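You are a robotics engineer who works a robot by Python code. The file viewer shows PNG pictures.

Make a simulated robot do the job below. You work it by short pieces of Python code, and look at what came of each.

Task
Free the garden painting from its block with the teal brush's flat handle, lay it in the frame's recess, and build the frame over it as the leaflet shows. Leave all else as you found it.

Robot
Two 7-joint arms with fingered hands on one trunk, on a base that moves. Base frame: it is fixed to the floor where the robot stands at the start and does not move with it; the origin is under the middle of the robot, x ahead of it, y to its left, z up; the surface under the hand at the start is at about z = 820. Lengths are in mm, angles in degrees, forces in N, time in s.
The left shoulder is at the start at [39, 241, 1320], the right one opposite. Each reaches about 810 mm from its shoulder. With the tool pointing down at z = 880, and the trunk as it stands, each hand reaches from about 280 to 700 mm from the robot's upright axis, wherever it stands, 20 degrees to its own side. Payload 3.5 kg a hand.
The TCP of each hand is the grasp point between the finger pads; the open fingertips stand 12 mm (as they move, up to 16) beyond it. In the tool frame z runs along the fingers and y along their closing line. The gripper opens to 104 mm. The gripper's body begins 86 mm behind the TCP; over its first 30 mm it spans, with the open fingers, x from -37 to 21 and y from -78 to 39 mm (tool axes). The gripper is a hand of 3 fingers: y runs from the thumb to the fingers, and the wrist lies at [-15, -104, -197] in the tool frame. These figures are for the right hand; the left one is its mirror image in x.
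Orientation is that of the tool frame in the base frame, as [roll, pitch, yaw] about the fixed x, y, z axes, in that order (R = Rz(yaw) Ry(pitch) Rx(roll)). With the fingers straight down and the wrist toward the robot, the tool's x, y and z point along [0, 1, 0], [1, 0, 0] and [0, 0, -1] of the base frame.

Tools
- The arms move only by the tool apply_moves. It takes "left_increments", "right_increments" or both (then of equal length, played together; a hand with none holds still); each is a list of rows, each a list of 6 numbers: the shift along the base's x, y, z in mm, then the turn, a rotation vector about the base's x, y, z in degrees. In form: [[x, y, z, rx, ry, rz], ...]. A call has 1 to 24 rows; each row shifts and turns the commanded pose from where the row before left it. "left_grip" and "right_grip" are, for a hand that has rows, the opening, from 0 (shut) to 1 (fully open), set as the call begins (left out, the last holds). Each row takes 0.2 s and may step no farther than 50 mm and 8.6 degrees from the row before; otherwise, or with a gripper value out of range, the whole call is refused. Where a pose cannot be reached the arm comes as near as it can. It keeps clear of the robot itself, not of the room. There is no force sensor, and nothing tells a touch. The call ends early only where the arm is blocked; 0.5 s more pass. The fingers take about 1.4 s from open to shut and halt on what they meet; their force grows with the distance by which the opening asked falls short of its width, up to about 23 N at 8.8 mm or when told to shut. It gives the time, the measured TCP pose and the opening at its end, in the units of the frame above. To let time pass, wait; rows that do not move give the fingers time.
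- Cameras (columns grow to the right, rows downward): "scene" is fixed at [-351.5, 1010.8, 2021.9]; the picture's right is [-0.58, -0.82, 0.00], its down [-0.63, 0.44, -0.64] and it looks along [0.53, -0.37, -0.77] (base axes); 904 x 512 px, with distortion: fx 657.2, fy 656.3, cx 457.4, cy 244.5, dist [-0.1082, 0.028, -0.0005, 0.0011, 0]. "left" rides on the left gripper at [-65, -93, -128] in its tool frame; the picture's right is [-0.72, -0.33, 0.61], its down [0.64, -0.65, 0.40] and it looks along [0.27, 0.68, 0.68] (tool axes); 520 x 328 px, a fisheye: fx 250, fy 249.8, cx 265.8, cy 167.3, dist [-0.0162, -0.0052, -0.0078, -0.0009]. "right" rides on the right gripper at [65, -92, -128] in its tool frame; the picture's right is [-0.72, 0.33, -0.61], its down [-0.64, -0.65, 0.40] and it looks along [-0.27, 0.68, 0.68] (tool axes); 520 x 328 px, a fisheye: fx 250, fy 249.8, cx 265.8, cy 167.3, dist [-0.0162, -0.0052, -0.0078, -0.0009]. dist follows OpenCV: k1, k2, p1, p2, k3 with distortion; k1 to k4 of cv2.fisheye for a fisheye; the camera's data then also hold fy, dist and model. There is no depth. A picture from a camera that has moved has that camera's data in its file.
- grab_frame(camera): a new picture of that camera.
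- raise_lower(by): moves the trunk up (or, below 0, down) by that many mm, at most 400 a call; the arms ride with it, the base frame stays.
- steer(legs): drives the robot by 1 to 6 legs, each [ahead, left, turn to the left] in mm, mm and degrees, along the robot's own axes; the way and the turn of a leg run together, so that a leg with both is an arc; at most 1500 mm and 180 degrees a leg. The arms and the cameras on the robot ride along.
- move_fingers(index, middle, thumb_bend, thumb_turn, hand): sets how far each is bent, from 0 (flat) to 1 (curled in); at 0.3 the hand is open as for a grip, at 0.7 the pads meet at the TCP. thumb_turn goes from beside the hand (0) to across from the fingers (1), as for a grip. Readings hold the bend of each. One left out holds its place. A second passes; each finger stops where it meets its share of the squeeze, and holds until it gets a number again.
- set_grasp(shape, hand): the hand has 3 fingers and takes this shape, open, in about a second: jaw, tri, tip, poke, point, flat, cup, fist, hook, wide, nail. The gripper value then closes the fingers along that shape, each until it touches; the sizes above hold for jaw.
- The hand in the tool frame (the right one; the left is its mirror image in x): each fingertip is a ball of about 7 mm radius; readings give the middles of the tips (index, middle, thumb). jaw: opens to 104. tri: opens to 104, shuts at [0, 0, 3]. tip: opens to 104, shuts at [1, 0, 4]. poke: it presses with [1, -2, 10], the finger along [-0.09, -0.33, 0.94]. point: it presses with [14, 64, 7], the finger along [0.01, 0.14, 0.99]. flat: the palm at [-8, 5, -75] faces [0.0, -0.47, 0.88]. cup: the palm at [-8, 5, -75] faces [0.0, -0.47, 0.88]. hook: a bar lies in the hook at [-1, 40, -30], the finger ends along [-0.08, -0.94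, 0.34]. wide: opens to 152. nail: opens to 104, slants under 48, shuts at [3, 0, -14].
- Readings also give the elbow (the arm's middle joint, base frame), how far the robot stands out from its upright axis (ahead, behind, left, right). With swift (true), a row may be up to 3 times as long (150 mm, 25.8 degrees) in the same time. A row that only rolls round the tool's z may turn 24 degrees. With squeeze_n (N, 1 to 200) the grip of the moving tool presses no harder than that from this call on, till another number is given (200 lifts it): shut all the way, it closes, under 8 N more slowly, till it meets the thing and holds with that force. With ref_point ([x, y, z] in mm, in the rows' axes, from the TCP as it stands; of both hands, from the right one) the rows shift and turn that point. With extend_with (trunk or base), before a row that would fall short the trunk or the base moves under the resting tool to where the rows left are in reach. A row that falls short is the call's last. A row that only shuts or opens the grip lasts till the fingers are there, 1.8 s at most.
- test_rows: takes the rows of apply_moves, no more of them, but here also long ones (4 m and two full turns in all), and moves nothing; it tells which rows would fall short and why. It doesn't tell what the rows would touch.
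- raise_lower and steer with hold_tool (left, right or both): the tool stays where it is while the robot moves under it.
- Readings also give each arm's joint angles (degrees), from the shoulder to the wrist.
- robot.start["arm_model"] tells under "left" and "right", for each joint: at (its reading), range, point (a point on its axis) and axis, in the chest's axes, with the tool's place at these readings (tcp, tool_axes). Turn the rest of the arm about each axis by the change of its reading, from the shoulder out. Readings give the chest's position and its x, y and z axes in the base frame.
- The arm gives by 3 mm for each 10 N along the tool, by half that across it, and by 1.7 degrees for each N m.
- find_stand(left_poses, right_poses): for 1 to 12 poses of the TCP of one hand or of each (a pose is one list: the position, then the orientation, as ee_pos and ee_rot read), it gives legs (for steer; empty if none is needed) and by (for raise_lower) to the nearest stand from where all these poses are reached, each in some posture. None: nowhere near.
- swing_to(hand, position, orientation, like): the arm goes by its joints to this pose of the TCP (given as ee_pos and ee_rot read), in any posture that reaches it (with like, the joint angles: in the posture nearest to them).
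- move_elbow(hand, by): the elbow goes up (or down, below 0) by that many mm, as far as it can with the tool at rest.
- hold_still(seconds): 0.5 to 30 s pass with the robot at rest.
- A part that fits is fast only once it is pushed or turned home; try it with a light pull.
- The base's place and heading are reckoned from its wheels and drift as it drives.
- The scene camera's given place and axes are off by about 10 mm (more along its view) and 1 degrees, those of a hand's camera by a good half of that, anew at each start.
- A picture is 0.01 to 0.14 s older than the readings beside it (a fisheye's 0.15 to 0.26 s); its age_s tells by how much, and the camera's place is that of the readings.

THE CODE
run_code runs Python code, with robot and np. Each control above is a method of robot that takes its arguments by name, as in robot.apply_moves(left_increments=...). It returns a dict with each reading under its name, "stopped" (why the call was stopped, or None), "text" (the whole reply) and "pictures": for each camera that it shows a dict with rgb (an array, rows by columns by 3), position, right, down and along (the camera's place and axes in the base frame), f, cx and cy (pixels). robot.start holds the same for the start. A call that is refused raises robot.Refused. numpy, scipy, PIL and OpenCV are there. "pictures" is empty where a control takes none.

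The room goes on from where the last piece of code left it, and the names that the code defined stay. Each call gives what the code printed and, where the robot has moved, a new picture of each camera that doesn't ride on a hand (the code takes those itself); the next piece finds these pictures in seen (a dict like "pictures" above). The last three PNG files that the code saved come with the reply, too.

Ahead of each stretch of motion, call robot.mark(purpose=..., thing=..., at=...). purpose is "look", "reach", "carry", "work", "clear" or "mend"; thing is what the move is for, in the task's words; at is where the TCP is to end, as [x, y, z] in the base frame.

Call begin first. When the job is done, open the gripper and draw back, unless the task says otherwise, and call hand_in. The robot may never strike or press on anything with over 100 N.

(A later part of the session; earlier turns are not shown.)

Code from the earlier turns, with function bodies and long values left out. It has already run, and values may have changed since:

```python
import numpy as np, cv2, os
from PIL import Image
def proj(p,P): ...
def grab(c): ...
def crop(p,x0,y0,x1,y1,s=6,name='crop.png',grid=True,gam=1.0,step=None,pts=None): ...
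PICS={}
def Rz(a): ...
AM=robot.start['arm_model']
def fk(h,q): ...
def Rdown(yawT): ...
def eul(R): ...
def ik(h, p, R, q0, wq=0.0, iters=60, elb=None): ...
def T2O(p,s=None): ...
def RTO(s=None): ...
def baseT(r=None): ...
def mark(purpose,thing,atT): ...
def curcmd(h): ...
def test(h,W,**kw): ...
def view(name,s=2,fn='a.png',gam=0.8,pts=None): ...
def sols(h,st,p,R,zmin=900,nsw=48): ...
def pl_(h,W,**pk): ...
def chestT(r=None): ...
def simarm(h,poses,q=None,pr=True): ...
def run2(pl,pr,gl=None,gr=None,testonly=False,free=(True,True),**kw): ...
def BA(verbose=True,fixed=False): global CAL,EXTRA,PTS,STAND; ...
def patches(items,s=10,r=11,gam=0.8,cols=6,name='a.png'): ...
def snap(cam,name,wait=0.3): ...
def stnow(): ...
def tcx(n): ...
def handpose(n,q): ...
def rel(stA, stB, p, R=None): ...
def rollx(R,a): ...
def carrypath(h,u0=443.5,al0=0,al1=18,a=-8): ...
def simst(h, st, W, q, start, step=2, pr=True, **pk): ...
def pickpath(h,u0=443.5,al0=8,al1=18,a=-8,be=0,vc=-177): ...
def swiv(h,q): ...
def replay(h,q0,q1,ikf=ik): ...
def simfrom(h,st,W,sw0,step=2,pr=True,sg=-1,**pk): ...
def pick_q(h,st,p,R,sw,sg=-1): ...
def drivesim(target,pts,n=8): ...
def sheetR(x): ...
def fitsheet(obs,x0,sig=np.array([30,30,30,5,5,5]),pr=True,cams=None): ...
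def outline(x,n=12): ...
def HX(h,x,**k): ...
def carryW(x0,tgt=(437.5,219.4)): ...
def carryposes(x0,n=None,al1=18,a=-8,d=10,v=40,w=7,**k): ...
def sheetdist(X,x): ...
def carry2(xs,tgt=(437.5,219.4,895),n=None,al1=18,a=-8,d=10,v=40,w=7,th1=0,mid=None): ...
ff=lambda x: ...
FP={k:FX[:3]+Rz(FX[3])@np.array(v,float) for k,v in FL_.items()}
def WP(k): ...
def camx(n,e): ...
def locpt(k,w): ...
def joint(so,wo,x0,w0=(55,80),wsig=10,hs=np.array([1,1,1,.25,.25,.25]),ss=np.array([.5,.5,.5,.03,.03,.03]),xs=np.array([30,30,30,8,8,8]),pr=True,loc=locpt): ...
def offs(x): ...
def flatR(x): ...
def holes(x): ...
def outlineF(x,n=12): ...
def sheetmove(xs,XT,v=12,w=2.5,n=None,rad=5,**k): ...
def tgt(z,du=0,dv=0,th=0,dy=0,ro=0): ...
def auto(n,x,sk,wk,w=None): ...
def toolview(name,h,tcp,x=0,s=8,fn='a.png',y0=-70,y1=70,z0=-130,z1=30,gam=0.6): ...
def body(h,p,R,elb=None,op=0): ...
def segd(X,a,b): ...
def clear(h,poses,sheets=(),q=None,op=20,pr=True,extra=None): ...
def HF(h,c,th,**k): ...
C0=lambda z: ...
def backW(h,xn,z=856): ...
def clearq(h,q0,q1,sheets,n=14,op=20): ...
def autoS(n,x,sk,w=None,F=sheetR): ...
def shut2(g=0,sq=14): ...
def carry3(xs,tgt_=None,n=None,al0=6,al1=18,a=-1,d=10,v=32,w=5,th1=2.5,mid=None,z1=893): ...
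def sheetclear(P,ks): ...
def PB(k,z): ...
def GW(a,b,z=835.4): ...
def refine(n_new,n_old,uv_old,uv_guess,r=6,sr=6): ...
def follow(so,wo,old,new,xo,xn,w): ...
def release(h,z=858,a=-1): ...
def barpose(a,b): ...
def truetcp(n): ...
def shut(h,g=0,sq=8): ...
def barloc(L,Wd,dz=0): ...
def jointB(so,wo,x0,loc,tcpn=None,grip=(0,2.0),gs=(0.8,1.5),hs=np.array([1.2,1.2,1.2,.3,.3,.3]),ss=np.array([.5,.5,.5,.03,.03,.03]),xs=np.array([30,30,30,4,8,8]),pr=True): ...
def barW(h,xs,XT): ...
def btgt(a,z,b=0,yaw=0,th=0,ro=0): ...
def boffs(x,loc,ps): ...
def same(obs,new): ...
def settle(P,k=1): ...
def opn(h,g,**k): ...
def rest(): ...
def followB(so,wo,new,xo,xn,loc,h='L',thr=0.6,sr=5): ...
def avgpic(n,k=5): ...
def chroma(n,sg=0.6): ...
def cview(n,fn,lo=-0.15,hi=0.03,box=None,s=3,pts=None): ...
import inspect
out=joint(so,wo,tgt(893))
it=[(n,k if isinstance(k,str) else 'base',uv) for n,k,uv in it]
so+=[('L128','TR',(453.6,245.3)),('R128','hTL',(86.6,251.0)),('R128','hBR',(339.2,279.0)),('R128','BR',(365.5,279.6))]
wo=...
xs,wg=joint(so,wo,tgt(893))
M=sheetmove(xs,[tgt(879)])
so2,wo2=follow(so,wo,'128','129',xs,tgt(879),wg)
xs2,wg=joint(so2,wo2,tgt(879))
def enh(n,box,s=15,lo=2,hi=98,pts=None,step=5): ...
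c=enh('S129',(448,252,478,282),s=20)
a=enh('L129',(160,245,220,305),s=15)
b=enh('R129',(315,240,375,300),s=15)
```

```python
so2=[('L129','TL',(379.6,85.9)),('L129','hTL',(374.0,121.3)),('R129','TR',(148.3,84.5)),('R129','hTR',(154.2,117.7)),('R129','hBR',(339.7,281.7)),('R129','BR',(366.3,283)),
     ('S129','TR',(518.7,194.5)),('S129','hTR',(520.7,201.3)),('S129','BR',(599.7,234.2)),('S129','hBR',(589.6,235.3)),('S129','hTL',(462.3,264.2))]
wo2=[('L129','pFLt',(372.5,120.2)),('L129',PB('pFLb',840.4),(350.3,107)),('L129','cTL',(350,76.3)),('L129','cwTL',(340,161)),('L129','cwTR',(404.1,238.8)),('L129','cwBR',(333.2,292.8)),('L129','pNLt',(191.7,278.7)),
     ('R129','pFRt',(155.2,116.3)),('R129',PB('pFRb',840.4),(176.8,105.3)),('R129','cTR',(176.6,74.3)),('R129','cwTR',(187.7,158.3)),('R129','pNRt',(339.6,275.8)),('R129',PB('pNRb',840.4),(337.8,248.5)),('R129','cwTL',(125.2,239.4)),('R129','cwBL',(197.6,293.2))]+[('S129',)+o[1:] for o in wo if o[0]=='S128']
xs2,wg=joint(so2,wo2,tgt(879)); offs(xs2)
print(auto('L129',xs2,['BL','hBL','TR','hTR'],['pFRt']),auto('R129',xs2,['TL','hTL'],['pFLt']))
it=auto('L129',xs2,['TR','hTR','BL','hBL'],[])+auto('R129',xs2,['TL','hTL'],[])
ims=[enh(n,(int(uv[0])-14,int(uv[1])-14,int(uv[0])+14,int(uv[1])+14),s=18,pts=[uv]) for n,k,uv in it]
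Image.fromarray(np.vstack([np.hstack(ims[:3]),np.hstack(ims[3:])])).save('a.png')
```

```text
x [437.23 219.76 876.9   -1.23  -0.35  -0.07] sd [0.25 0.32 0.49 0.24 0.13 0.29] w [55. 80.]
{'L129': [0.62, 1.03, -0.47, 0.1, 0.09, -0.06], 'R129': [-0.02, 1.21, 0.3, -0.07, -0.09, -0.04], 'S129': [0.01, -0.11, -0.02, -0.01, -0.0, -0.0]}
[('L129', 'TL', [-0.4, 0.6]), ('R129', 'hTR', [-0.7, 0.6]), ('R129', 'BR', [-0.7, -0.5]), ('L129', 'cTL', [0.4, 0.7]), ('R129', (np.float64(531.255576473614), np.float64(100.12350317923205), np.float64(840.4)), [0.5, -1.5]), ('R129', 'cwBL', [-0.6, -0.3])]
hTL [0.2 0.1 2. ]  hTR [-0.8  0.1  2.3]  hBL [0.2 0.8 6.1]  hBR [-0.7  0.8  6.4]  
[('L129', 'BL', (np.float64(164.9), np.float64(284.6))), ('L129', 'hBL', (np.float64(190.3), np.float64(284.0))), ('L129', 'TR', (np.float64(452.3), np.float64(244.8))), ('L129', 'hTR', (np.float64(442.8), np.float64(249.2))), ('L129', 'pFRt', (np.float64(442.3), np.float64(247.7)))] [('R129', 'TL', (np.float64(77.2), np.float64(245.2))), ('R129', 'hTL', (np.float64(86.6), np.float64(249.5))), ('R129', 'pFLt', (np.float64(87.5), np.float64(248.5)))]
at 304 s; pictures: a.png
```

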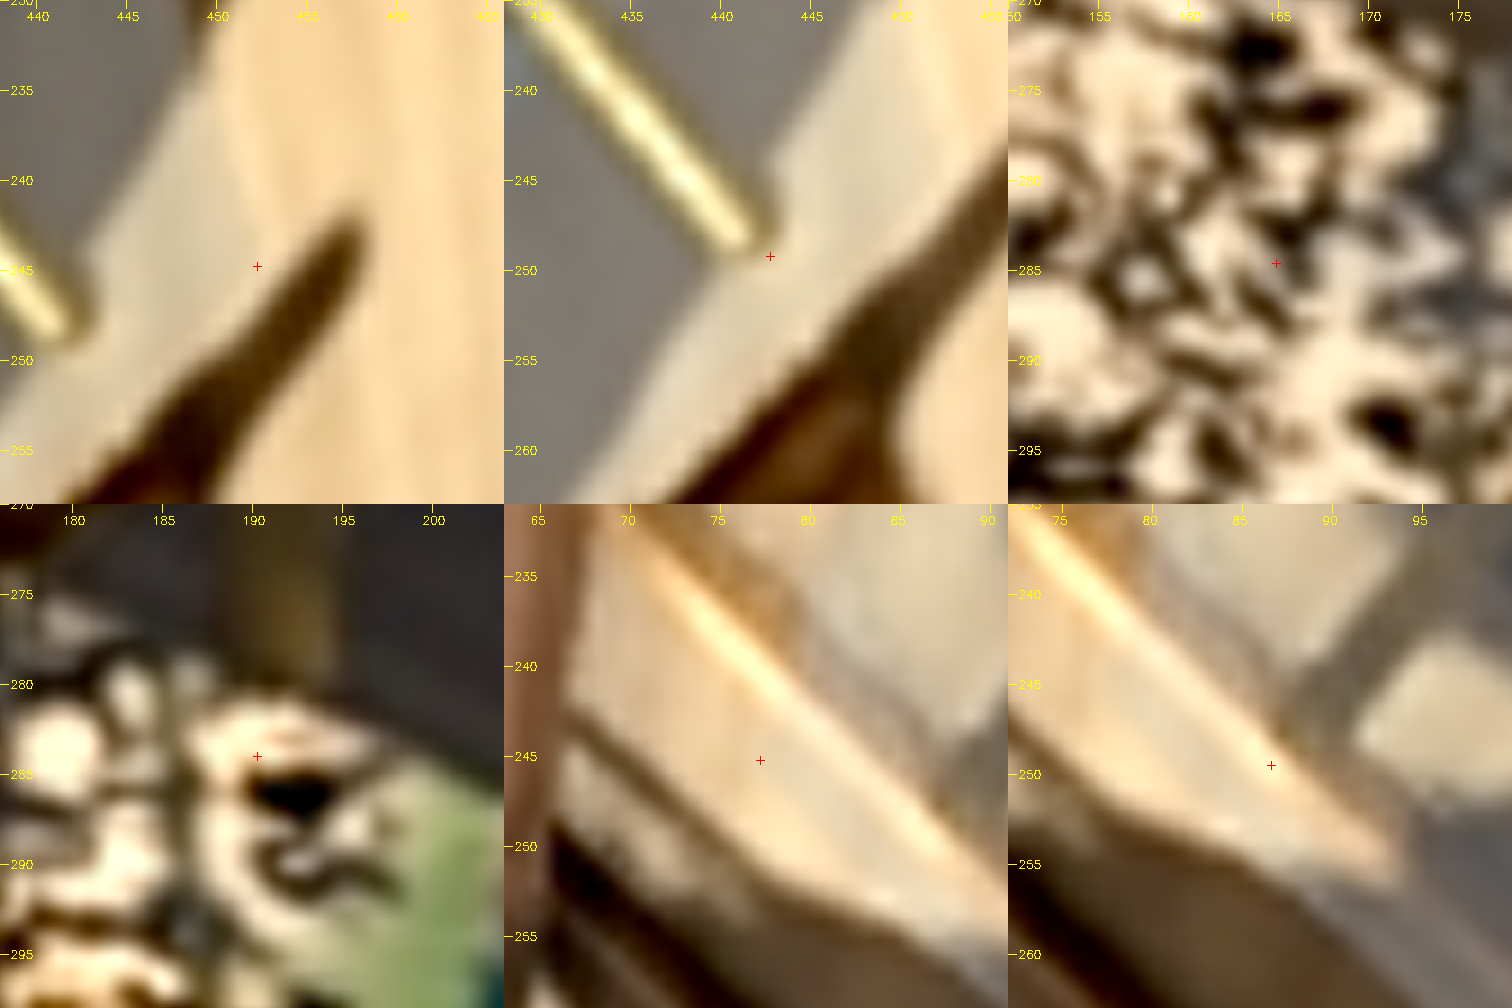

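```python
M=sheetmove(xs2,[tgt(876.7,th=-1.2),tgt(865,th=-0.3)],v=3.5,rad=0.5)
print(len(M['left']),[(p-curcmd('left')[0]).round(1) for p,_ in M['left']])
r=run2(M['left'],M['right'],free=(False,False)); rest()
def snap3(i,cams='LRS',k=3):
    for c in cams:
        n=c+str(i); snap({'L':'left','R':'right','S':'scene'}[c],n)
        I=[PICS[n]['rgb'].astype('f4')]+[grab(PICS[n]['cam'])['rgb'].astype('f4') for _ in range(k-1)]
        PICS[n]['avg']=np.mean(I,0); PICS[n]['rgb']=np.clip(PICS[n]['avg']+0.5,0,255).astype('u1')
snap3(130)
for n in 'LRS': EXTRA[n+'130']=EXTRA[n+'129']
x=tgt(865)
def around(n,X,r=25,s=12,pts=None,**k):
    uv=proj(tcx(n),X)[0]; return enh(n,(int(uv[0])-r,int(uv[1])-r,int(uv[0])+r,int(uv[1])+r),s=s,pts=None if pts is None else proj(tcx(n),pts),**k)
H=holes(x)
Image.fromarray(np.vstack([np.hstack([around('L130',H['hTL'],pts=[H['hTL'],FP['pFLt']]),around('R130',H['hTR'],pts=[H['hTR'],FP['pFRt']]),around('S130',H['hTR'],r=15,s=20,pts=[H['hTR'],FP['pFRt']])]),
 np.hstack([around('L130',H['hBL'],pts=[H['hBL'],FP['pNLt']]),around('R130',H['hBR'],pts=[H['hBR'],FP['pNRt']]),around('S130',H['hBR'],r=15,s=20,pts=[H['hBR'],FP['pNRt']])])])).save('a.png')
```

```text
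5 [array([-0.2, -0.4, -1.1]), array([-0.2, -0.4, -4.1]), array([-0.2, -0.4, -7.2]), array([ -0.2,  -0.4, -10.2]), array([ -0.2,  -0.4, -11.8])]
left t 305.8 [437.3 345.4 863.8] z [ 0.02  -0.951 -0.308] y [ 0.066  0.308 -0.949] w 0.0 elb [ 145.  428. 1073.] q [30, 51, -19, 62, 89, -87, 75]
right t 305.8 [437.5  94.5 865.1] z [ 0.023  0.95  -0.312] y [ 0.061 -0.313 -0.948] w 0.1 elb [ 211. -255.  999.] q [38, -1, -47, 77, 44, -73, 134]
   err [array([ 0.3,  0.7, -0.4]), array([ 0.6, -0.5,  0.8])]
at 306 s; pictures: scene, a.png
```

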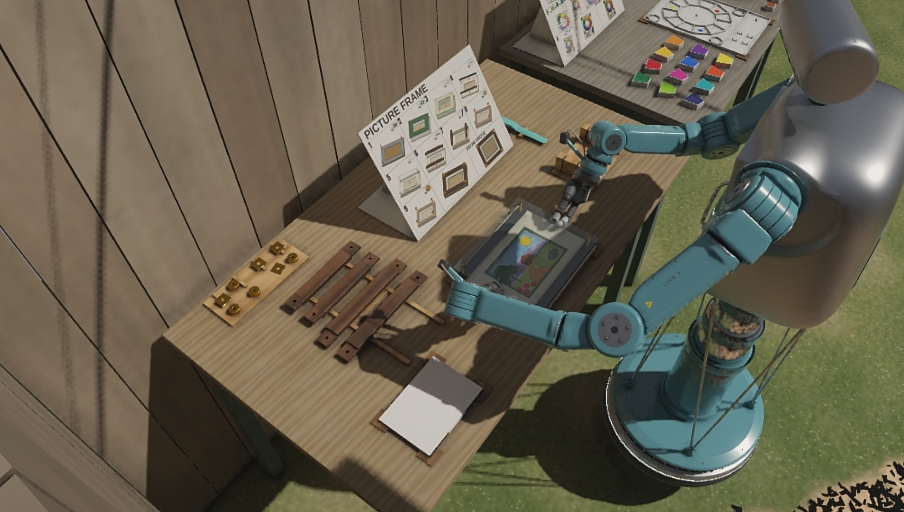

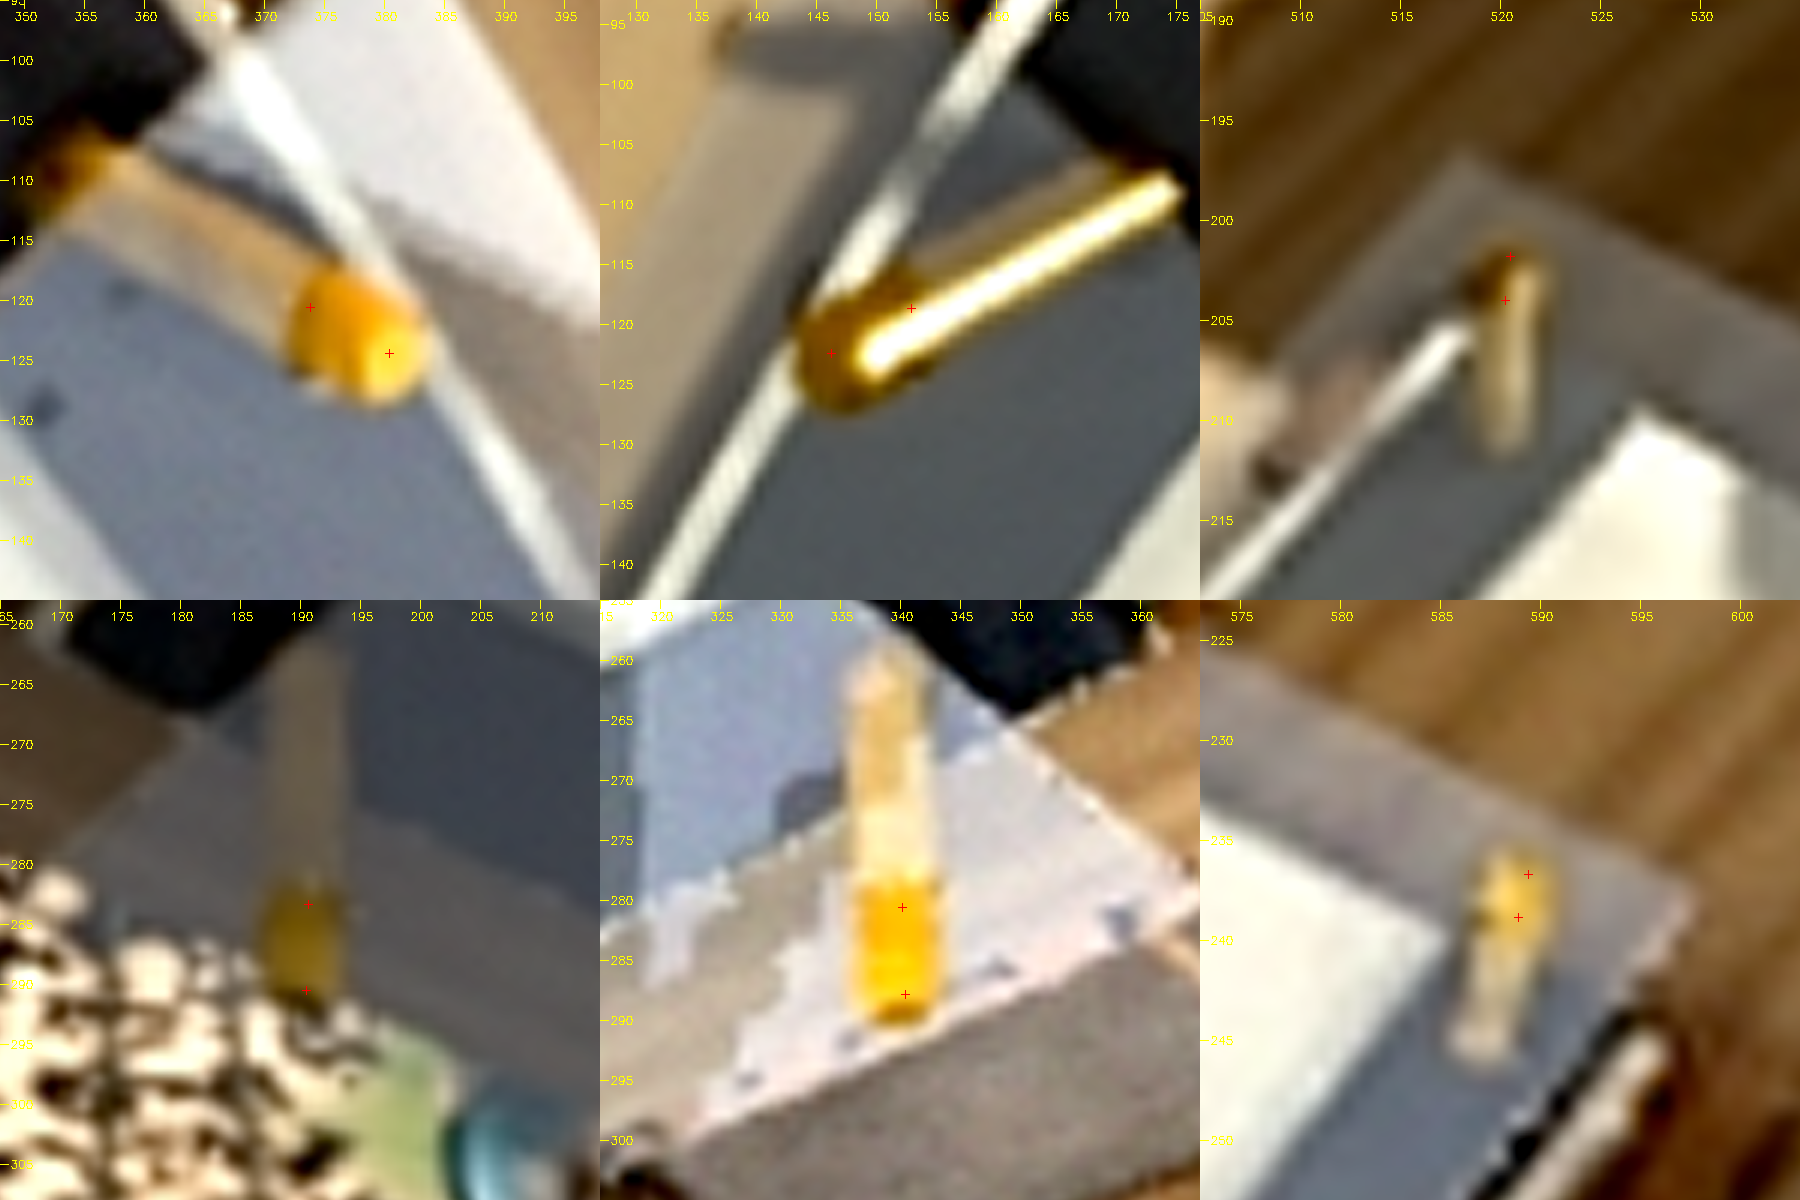

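```python
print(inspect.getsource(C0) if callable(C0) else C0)
for h in('left','right'):
    W=[HF(h,C0(859),0,al=19,a=-1,d=10)]+release(h,858,-1)
    print(h,curcmd(h)[0].round(1),[w[0].round(1) for w in W]); clear(h,pl_(h,W,v=5,w=3,rad=2),'',op=7)
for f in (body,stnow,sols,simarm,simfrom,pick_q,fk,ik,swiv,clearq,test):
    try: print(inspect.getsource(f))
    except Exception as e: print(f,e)
```

```text
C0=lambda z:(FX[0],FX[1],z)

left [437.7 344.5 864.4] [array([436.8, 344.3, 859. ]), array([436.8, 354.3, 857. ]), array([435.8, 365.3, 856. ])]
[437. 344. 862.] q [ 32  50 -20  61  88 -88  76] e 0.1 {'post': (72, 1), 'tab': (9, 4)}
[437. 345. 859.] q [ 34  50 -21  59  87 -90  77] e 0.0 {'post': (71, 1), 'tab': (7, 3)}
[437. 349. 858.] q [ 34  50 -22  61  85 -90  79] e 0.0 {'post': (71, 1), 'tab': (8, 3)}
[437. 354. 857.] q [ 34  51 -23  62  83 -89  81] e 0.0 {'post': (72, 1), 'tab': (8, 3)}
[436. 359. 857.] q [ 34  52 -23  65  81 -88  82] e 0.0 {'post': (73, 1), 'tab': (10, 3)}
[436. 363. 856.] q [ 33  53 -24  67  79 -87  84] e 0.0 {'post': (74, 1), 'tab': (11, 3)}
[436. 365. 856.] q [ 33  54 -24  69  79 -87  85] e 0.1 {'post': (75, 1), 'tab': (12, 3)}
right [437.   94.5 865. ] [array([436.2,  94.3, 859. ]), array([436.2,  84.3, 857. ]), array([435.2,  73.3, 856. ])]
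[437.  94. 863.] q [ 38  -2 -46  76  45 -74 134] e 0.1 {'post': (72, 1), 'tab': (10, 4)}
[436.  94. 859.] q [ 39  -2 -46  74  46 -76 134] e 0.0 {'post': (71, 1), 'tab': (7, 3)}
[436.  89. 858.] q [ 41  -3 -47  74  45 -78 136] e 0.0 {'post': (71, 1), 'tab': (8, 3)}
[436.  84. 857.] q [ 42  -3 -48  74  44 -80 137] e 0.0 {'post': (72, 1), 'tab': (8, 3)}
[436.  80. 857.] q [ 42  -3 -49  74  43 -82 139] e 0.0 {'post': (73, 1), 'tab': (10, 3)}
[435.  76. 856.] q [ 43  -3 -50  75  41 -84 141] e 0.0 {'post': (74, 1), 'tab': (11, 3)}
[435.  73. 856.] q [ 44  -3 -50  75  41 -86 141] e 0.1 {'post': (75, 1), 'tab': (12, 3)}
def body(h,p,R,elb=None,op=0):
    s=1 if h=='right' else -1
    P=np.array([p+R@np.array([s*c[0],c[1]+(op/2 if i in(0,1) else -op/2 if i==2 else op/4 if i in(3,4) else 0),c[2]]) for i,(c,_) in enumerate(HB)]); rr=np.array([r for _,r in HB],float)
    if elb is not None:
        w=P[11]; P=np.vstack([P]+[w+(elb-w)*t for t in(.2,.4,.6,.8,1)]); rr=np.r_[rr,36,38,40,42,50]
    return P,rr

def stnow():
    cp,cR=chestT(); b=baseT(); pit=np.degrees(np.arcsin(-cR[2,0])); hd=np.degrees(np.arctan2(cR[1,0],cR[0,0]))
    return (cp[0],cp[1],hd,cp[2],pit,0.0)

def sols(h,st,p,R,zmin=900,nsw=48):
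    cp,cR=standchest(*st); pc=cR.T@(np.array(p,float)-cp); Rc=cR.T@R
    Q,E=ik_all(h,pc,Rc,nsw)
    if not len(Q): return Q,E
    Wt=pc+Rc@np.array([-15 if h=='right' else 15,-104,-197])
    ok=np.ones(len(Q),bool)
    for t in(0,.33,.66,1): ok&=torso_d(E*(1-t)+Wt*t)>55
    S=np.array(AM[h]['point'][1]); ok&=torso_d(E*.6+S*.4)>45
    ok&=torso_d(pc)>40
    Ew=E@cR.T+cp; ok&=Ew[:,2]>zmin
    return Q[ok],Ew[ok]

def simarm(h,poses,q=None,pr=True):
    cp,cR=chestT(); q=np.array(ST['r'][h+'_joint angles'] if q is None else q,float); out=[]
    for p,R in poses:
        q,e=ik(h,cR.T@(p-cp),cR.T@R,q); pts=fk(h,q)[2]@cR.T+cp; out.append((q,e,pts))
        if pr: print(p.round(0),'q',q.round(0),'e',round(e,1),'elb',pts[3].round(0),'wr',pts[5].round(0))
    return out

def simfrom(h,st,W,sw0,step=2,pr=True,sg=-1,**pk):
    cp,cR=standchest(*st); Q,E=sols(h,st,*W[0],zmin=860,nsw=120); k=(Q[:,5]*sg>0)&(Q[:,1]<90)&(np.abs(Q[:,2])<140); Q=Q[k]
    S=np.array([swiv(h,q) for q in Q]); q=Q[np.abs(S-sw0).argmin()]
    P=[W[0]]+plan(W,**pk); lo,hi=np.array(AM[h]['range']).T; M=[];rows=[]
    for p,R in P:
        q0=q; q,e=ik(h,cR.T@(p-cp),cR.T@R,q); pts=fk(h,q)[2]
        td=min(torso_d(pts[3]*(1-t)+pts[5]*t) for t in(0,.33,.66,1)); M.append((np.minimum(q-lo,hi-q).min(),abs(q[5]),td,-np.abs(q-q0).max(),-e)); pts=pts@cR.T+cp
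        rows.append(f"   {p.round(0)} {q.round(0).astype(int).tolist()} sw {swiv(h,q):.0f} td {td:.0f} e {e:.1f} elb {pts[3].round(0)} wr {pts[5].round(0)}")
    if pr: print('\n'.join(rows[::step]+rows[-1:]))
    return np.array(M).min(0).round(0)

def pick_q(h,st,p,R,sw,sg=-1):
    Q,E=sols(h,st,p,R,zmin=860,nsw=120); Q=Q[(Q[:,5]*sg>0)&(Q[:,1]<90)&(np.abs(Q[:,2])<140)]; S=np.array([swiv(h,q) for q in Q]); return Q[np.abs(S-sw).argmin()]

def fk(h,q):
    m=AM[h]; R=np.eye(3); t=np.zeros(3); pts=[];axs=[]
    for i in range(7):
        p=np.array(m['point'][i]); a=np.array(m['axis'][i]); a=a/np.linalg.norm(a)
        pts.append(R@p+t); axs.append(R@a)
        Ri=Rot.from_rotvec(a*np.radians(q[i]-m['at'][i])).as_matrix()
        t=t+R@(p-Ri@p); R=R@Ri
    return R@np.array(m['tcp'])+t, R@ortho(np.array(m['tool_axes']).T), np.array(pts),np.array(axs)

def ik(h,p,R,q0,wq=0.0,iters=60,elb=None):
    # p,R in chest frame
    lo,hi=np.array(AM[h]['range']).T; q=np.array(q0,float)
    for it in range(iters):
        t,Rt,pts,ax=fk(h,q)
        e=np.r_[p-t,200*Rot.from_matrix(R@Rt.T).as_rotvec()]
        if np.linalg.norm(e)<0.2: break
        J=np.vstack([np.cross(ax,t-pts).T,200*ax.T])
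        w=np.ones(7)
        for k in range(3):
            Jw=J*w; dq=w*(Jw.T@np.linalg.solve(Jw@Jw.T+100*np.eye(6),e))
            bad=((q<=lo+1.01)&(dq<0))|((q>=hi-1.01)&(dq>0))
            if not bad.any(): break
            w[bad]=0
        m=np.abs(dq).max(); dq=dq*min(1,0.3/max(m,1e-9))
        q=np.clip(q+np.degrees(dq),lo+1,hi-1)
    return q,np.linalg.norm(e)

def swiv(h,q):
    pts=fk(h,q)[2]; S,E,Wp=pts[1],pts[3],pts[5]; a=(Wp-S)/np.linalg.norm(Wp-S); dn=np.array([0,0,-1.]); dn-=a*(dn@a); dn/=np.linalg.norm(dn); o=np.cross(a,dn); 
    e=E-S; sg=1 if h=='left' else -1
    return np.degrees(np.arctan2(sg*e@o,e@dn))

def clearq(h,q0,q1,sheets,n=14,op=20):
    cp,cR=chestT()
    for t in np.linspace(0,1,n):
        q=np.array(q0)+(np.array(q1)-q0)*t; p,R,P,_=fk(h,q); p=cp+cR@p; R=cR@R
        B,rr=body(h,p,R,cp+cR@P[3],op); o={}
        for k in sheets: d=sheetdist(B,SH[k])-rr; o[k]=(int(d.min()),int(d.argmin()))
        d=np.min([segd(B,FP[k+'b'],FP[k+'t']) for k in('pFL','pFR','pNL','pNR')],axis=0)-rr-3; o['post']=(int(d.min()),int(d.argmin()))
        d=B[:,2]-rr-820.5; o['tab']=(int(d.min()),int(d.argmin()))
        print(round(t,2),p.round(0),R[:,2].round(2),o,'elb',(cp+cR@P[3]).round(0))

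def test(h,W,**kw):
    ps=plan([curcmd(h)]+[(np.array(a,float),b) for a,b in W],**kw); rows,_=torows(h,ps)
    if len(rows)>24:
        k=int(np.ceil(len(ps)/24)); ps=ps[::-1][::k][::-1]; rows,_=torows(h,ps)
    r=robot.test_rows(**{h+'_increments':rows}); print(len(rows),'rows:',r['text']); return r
at 306 s; pictures: none, as the robot has not moved
```

```python
PP={h:pl_(h,[(curcmd(h)[0]+[0,0,-5],curcmd(h)[1])],n=2) for h in('left','right')}
r=run2(PP['left'],PP['right'],free=(False,False))
mark('clear','pane',release('left',859,-1)[-1][0])
PP={h:pl_(h,release(h,859,-1),n=7,rad=2) for h in('left','right')}
r=run2(PP['left'],PP['right'],gl=0.06,gr=0.06,free=(True,True))
for h in('left','right'): print(h,r[h+'_fingertips'])
rest(); snap3(131)
a=view('L131',s=3,fn='tmp.jpg',gam=0.7,pts=outlineF(tgt(842),n=4)); b=view('R131',s=3,fn='tmp.jpg',gam=0.7,pts=outlineF(tgt(842),n=4)); Image.fromarray(np.vstack([a,b])).save('b.png')
```

```text
left t 307.1 [437.  344.9 859.9] z [ 0.02  -0.951 -0.309] y [ 0.067  0.31  -0.948] w 0.0 elb [ 147.  426. 1069.] q [30, 50, -19, 61, 88, -87, 74]
right t 307.1 [437.4  94.  860. ] z [ 0.024  0.95  -0.312] y [ 0.061 -0.313 -0.948] w 0.1 elb [ 208. -253.  998.] q [38, -2, -47, 76, 44, -73, 134]
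   err [array([ 0. , -0.3,  0.7]), array([ 0.5, -1.1, -0.1])]
left t 309.0 [434.9 366.5 857.5] z [-0.004 -0.847 -0.531] y [ 0.001  0.531 -0.847] w 5.7 elb [ 146.  434. 1090.] q [32, 54, -24, 69, 78, -87, 85]
right t 309.0 [435.4  72.8 856.6] z [ 0.002  0.848 -0.53 ] y [-0.007 -0.53  -0.848] w 6.7 elb [ 239. -249. 1024.] q [46, -2, -54, 75, 44, -84, 143]
   err [array([-0.7,  0.2,  0.5]), array([ 0.4, -1.2,  0.1])]
left [[-6.2, 10.2, 4.5], [10.3, 9.7, 3.9], [0.2, -9.6, 3.6]]
right [[7.5, 9.9, 3.9], [-11.0, 9.6, 3.6], [0.2, -11.4, 3.3]]
at 309 s; pictures: scene, b.png
```

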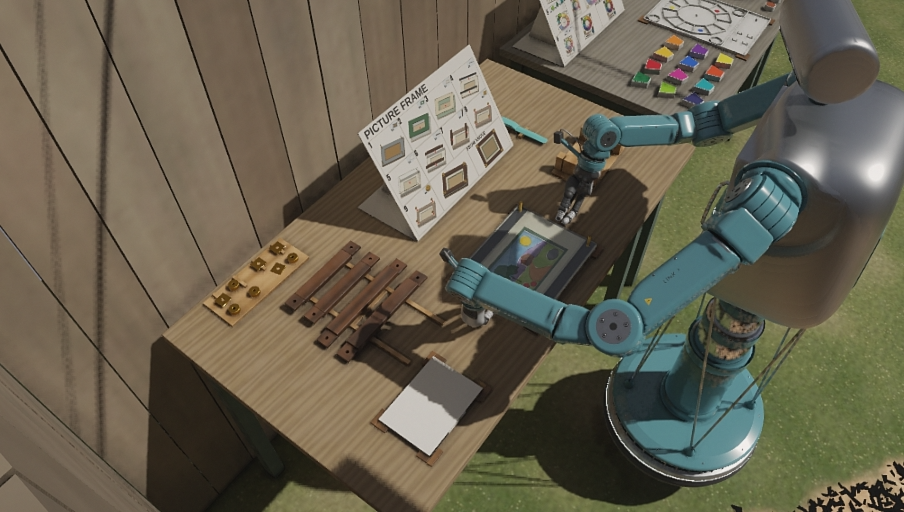

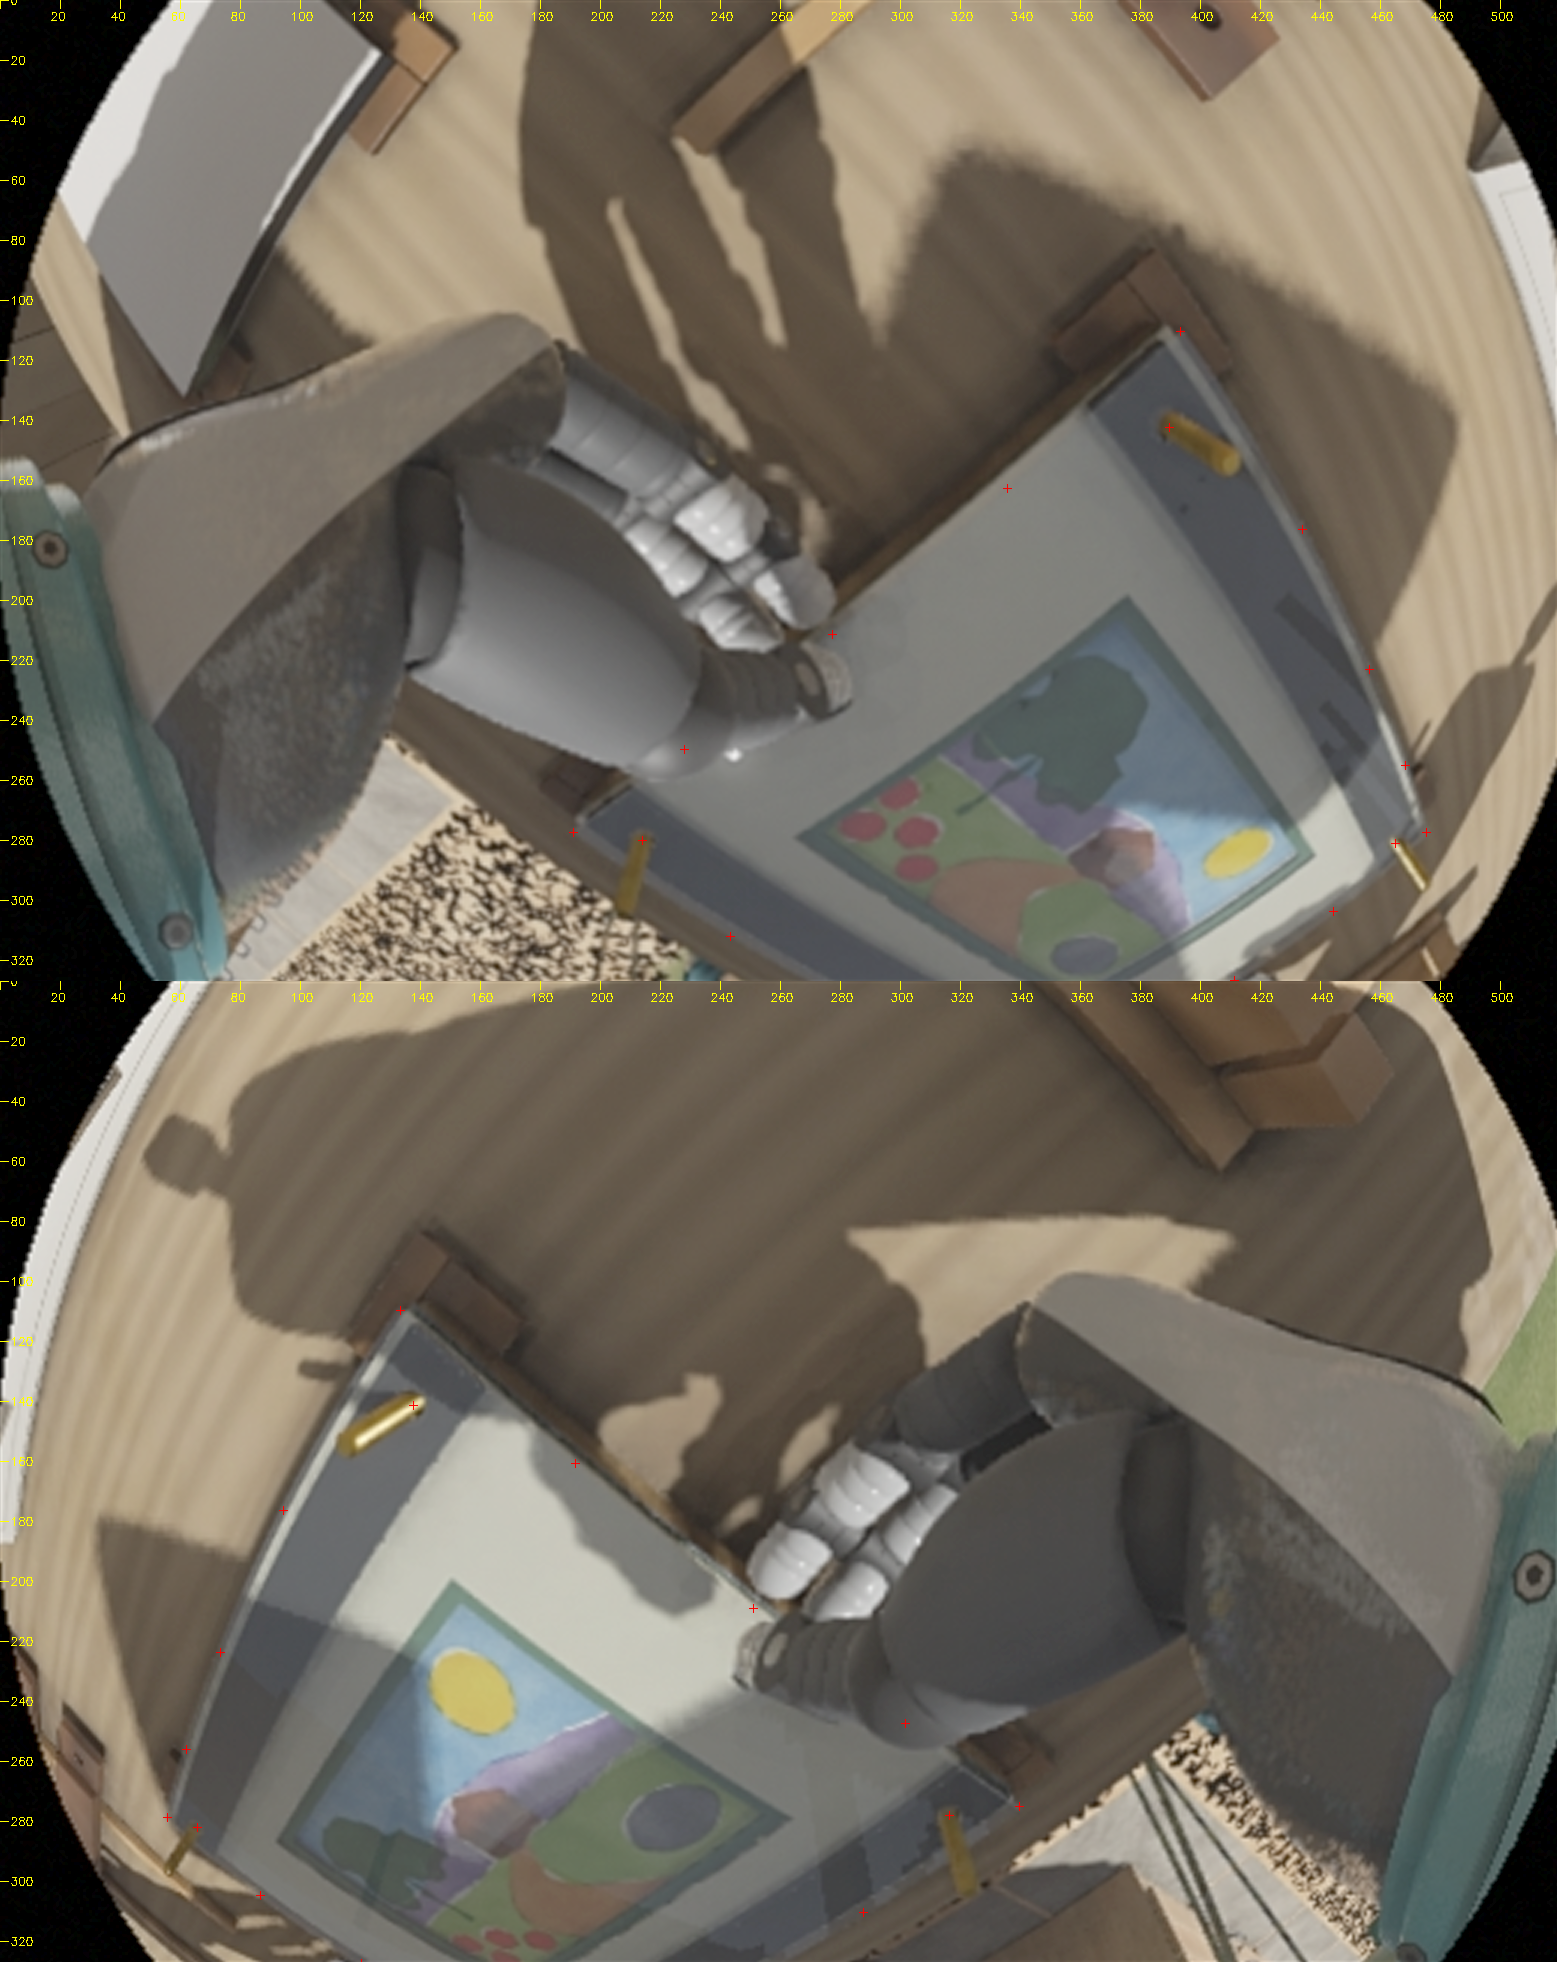

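```python
print(robot.start['chest position'],robot.start['chest axes'],robot.start['trunk travel left (down, up)'],robot.start['stands out'])
print(stnow(),baseT())
print(AM['left']['point'])
def PO(p,R): return [float(x) for x in np.r_[T2O(np.array(p,float)),eul(RTO()@R)]]
def standT(res):
    if res is None: return None
    b=baseT().copy()
    for a,l,t in res['legs']:
        an=np.radians(t)/2; d=np.array([a,l,0.])
        if abs(an)>1e-6: d=Rz(t/2)@d*(np.sin(an)/an)
        d=Rz(b[2])@d; b=b+[d[0],d[1],t]
    return b.round(0),res['by']
for nm,kw in [('L far',dict(left_poses=[PO((945,660,835),Rdown(0)),PO((893,703,835),Rdown(0)),PO((942,522,835),Rdown(0))])),
              ('R far',dict(right_poses=[PO((945,660,835),Rdown(20)),PO((893,703,835),Rdown(20)),PO((942,522,835),Rdown(20))])),
              ('L far+posts',dict(left_poses=[PO((945,660,835),Rdown(0)),PO((532,338,865),Rdown(-40))])),]:
    res=robot.find_stand(**kw); print(nm,res); 
    try: print(standT(res))
    except Exception as e: print(e)
```

```text
[19.7, -0.5, 1320.8] [[0.9985, 0.0, -0.0541], [0.0, 1.0, 0.0], [0.0541, 0.0, 0.9985]] [-415.0, 339.0] [527.0, 240.0, 559.0, 304.0]
(np.float64(14.087666644211021), np.float64(-39.072731370696424), np.float64(-0.4591790922190281), np.float64(1244.6), np.float64(5.641283578459576), 0.0) [-22.08857826 -40.75775504  -0.47475782]
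[[20.0, 173.5, 0.0], [20.0, 240.5, 0.0], [-11.1, 310.1, -48.7], [-57.9, 484.7, -161.5], [29.7, 475.4, -129.7], [183.8, 406.6, -44.0], [219.3, 406.6, -86.0]]
L far {'stopped': None, 'text': 'legs: [[150.0, 600.0, 0.0], [0.0, 0.0, -60.0]]\nby: -100.0', 'legs': [[150.0, 600.0, 0.0], [0.0, 0.0, -60.0]], 'by': -100.0, 'pictures': {}}
(array([133., 558., -60.]), -100.0)
R far {'stopped': None, 'text': 'legs: [[150.0, 600.0, 0.0], [0.0, 0.0, 60.0]]\nby: -100.0', 'legs': [[150.0, 600.0, 0.0], [0.0, 0.0, 60.0]], 'by': -100.0, 'pictures': {}}
(array([133., 558.,  60.]), -100.0)
L far+posts {'stopped': None, 'text': 'legs: [[150.0, 525.0, 0.0], [0.0, 0.0, -30.0]]\nby: -100.0', 'legs': [[150.0, 525.0, 0.0], [0.0, 0.0, -30.0]], 'by': -100.0, 'pictures': {}}
(array([132., 483., -30.]), -100.0)
at 309 s; pictures: scene
```

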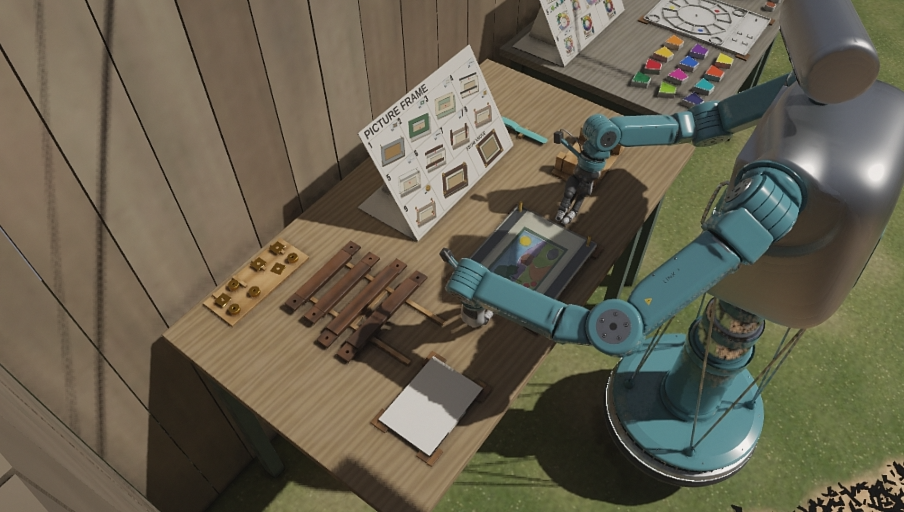

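```python
cp,cR=chestT(); b=baseT()
def ring(c,r,z,n=24): a=np.linspace(0,2*np.pi,n,endpoint=False); return np.c_[c[0]+r*np.cos(a),c[1]+r*np.sin(a),np.full(n,z)]
def rr(z,n=40,a=70,b_=100,r=65):
    t=np.linspace(0,2*np.pi,n,endpoint=False)+0.01; P=np.c_[np.sign(np.cos(t))*a+r*np.cos(t),np.sign(np.sin(t))*b_+r*np.sin(t),np.full(n,z)]; return cp+P@cR.T
P=np.vstack([rr(-340),rr(20),ring(b,240,0),ring(b,240,150)])
crop(PICS['S131'],560,0,903,511,s=3.6,name='a.png',gam=0.7,pts=proj(tcx('S131'),P))
print([ (n,PICS[n]['stand']) for n in PICS if n[0]=='S'][:60])
```

```text
[('S0', 0), ('S1', 1), ('S6', 1), ('S7', 2), ('S28', 3), ('S36', 3), ('S41', 3), ('S63', 4), ('S67', 4), ('S69', 4), ('S70', 4), ('S71', 4), ('S72', 4), ('S73', 4), ('S74', 4), ('S75', 4), ('S76', 4), ('S77', 4), ('S78', 4), ('S80', 4), ('S81', 4), ('S83', 4), ('S84', 5), ('S86', 5), ('S87', 6), ('S89', 6), ('S90', 6), ('S91', 6), ('S92', 6), ('S93', 6), ('S94', 6), ('S95', 6), ('S96', 6), ('S97', 6), ('S98', 6), ('S99', 6), ('S100', 6), ('S101', 6), ('S102', 6), ('S103', 6), ('S106', 6), ('S107', 6), ('S108', 6), ('S109', 6), ('S110', 6), ('S111', 6), ('S113', 6), ('S115', 6), ('S119', 6), ('S120', 6), ('S121', 6), ('S122', 6), ('S124', 6), ('S125', 6), ('S128', 6), ('S129', 6), ('S130', 6), ('S131', 6)]
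at 309 s; pictures: a.png
```

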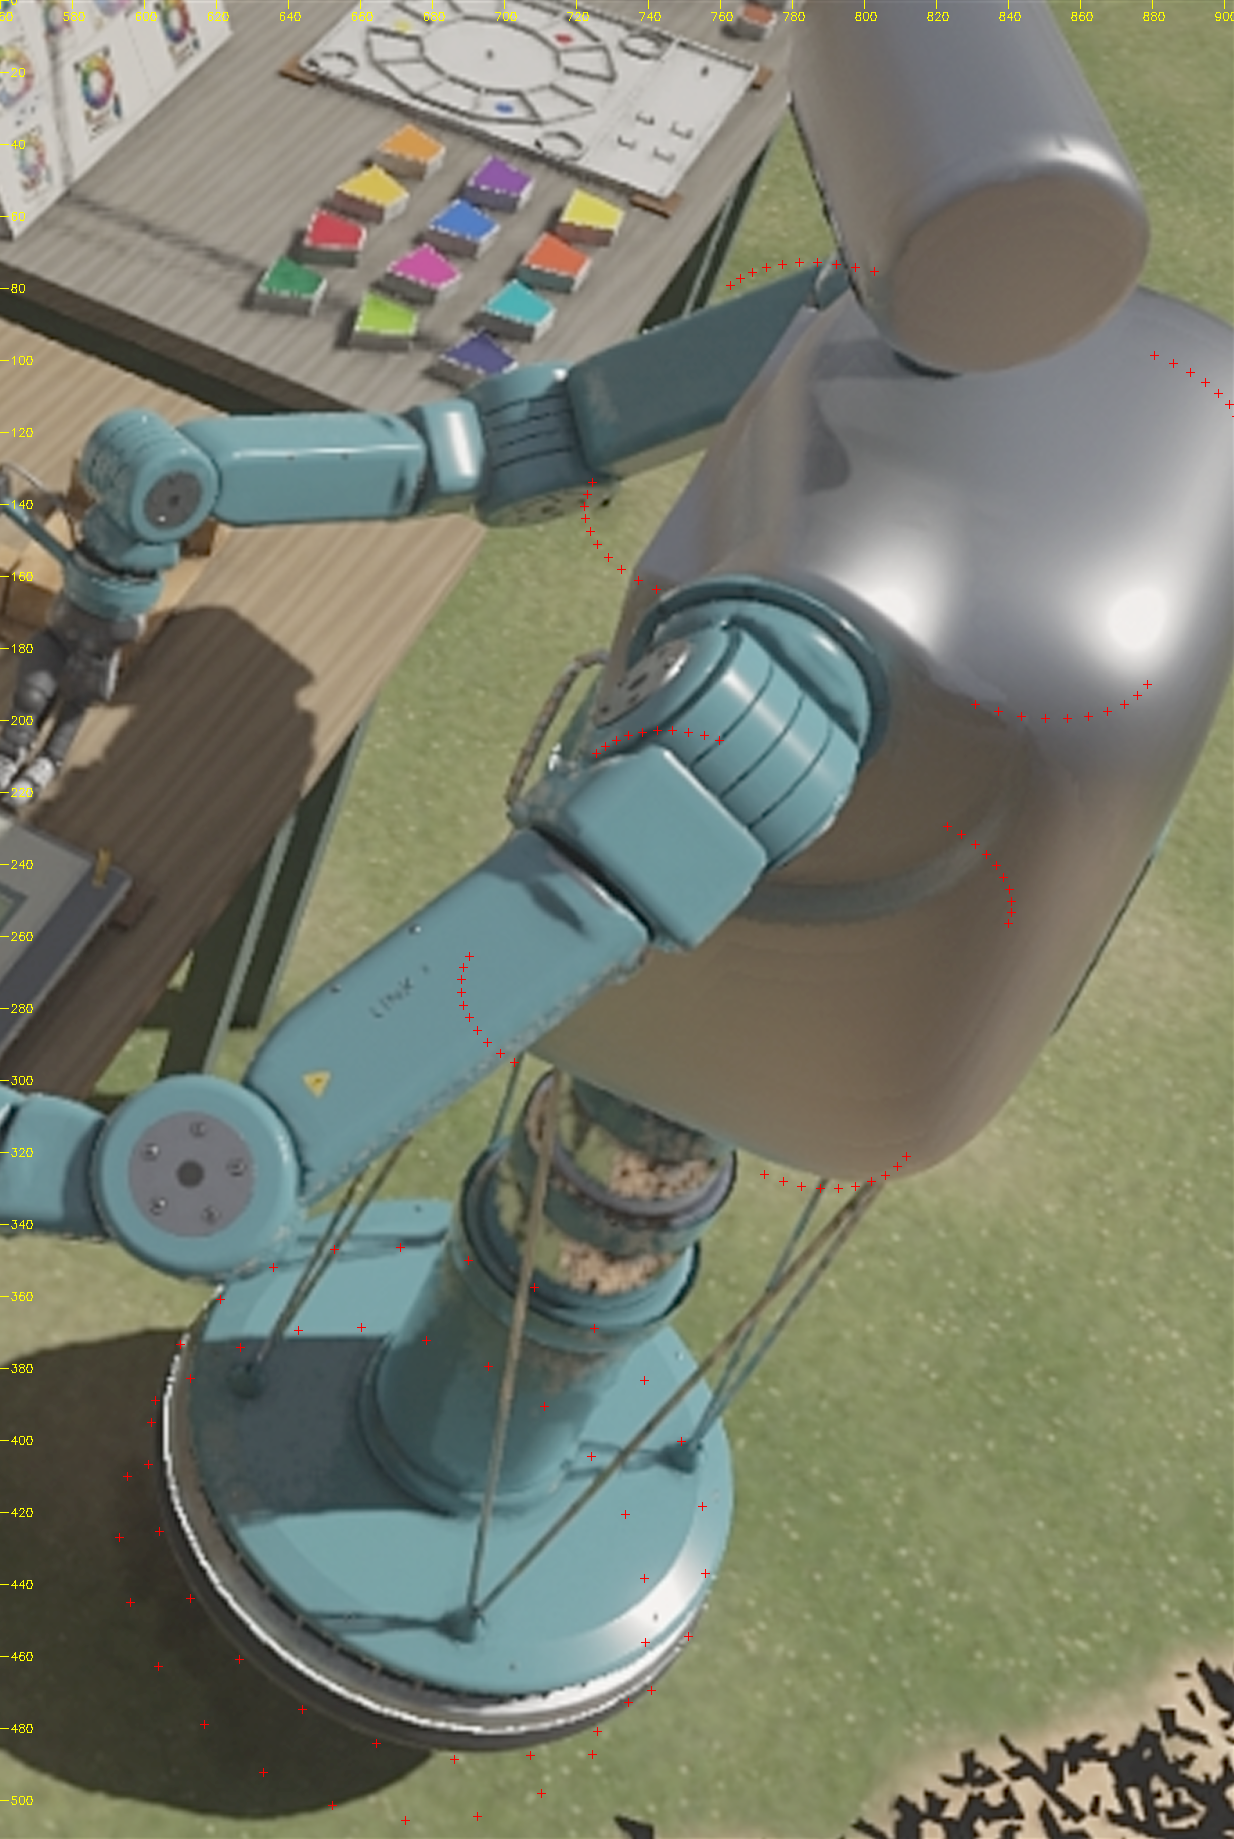

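```python
snap('scene','S132'); avgpic('S132',8)
a=enh('S132',(195,232,320,330),s=14,lo=0.5,hi=99.9,step=10); Image.fromarray(a).save('a.png')
# best leaflet views
best=[]
for n in PICS:
    if PICS[n]['cam']=='scene': continue
    try: c=tcx(n)
    except: continue
    for nm,X in(('tray',np.array([915,610,830.])),('leaf',np.array([700,250,870.]))):
        uv=proj(c,X)[0]; d=X-c['position']
        if 20<uv[0]<500 and 10<uv[1]<318 and d@c['along']>0: best.append((nm,int(np.linalg.norm(d)),n,uv.round(0).tolist()))
print(sorted(b for b in best if b[0]=='tray')[:12]); print(sorted(b for b in best if b[0]=='leaf')[:12])
a=enh('L128',(455,20,519,215),s=8,lo=0.5,hi=99.9,step=10);b=enh('R128',(0,20,64,215),s=8,lo=0.5,hi=99.9,step=10); Image.fromarray(np.hstack([a,b])).save('b.png')
```

```text
S132 frame diff 0.8
[('tray', 498, 'L114', [177.0, 95.0]), ('tray', 505, 'R66', [399.0, 181.0]), ('tray', 505, 'R67', [399.0, 181.0]), ('tray', 509, 'R65', [401.0, 178.0]), ('tray', 512, 'L115', [186.0, 109.0]), ('tray', 514, 'R64', [401.0, 174.0]), ('tray', 515, 'L116', [196.0, 62.0]), ('tray', 516, 'L117', [195.0, 62.0]), ('tray', 517, 'R62', [386.0, 141.0]), ('tray', 520, 'R70', [417.0, 185.0]), ('tray', 520, 'R71', [417.0, 185.0]), ('tray', 520, 'R72', [417.0, 185.0])]
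[('leaf', 295, 'L124', [183.0, 114.0]), ('leaf', 303, 'L123', [196.0, 122.0]), ('leaf', 305, 'L122', [198.0, 122.0]), ('leaf', 308, 'L121', [204.0, 125.0]), ('leaf', 308, 'L128', [499.0, 75.0]), ('leaf', 310, 'L119', [204.0, 128.0]), ('leaf', 311, 'L120', [202.0, 128.0]), ('leaf', 312, 'L99', [493.0, 72.0]), ('leaf', 348, 'R129', [21.0, 119.0]), ('leaf', 349, 'L125', [47.0, 32.0]), ('leaf', 351, 'R128', [22.0, 118.0]), ('leaf', 353, 'R94', [22.0, 113.0])]
at 309 s; pictures: a.png, b.png
```

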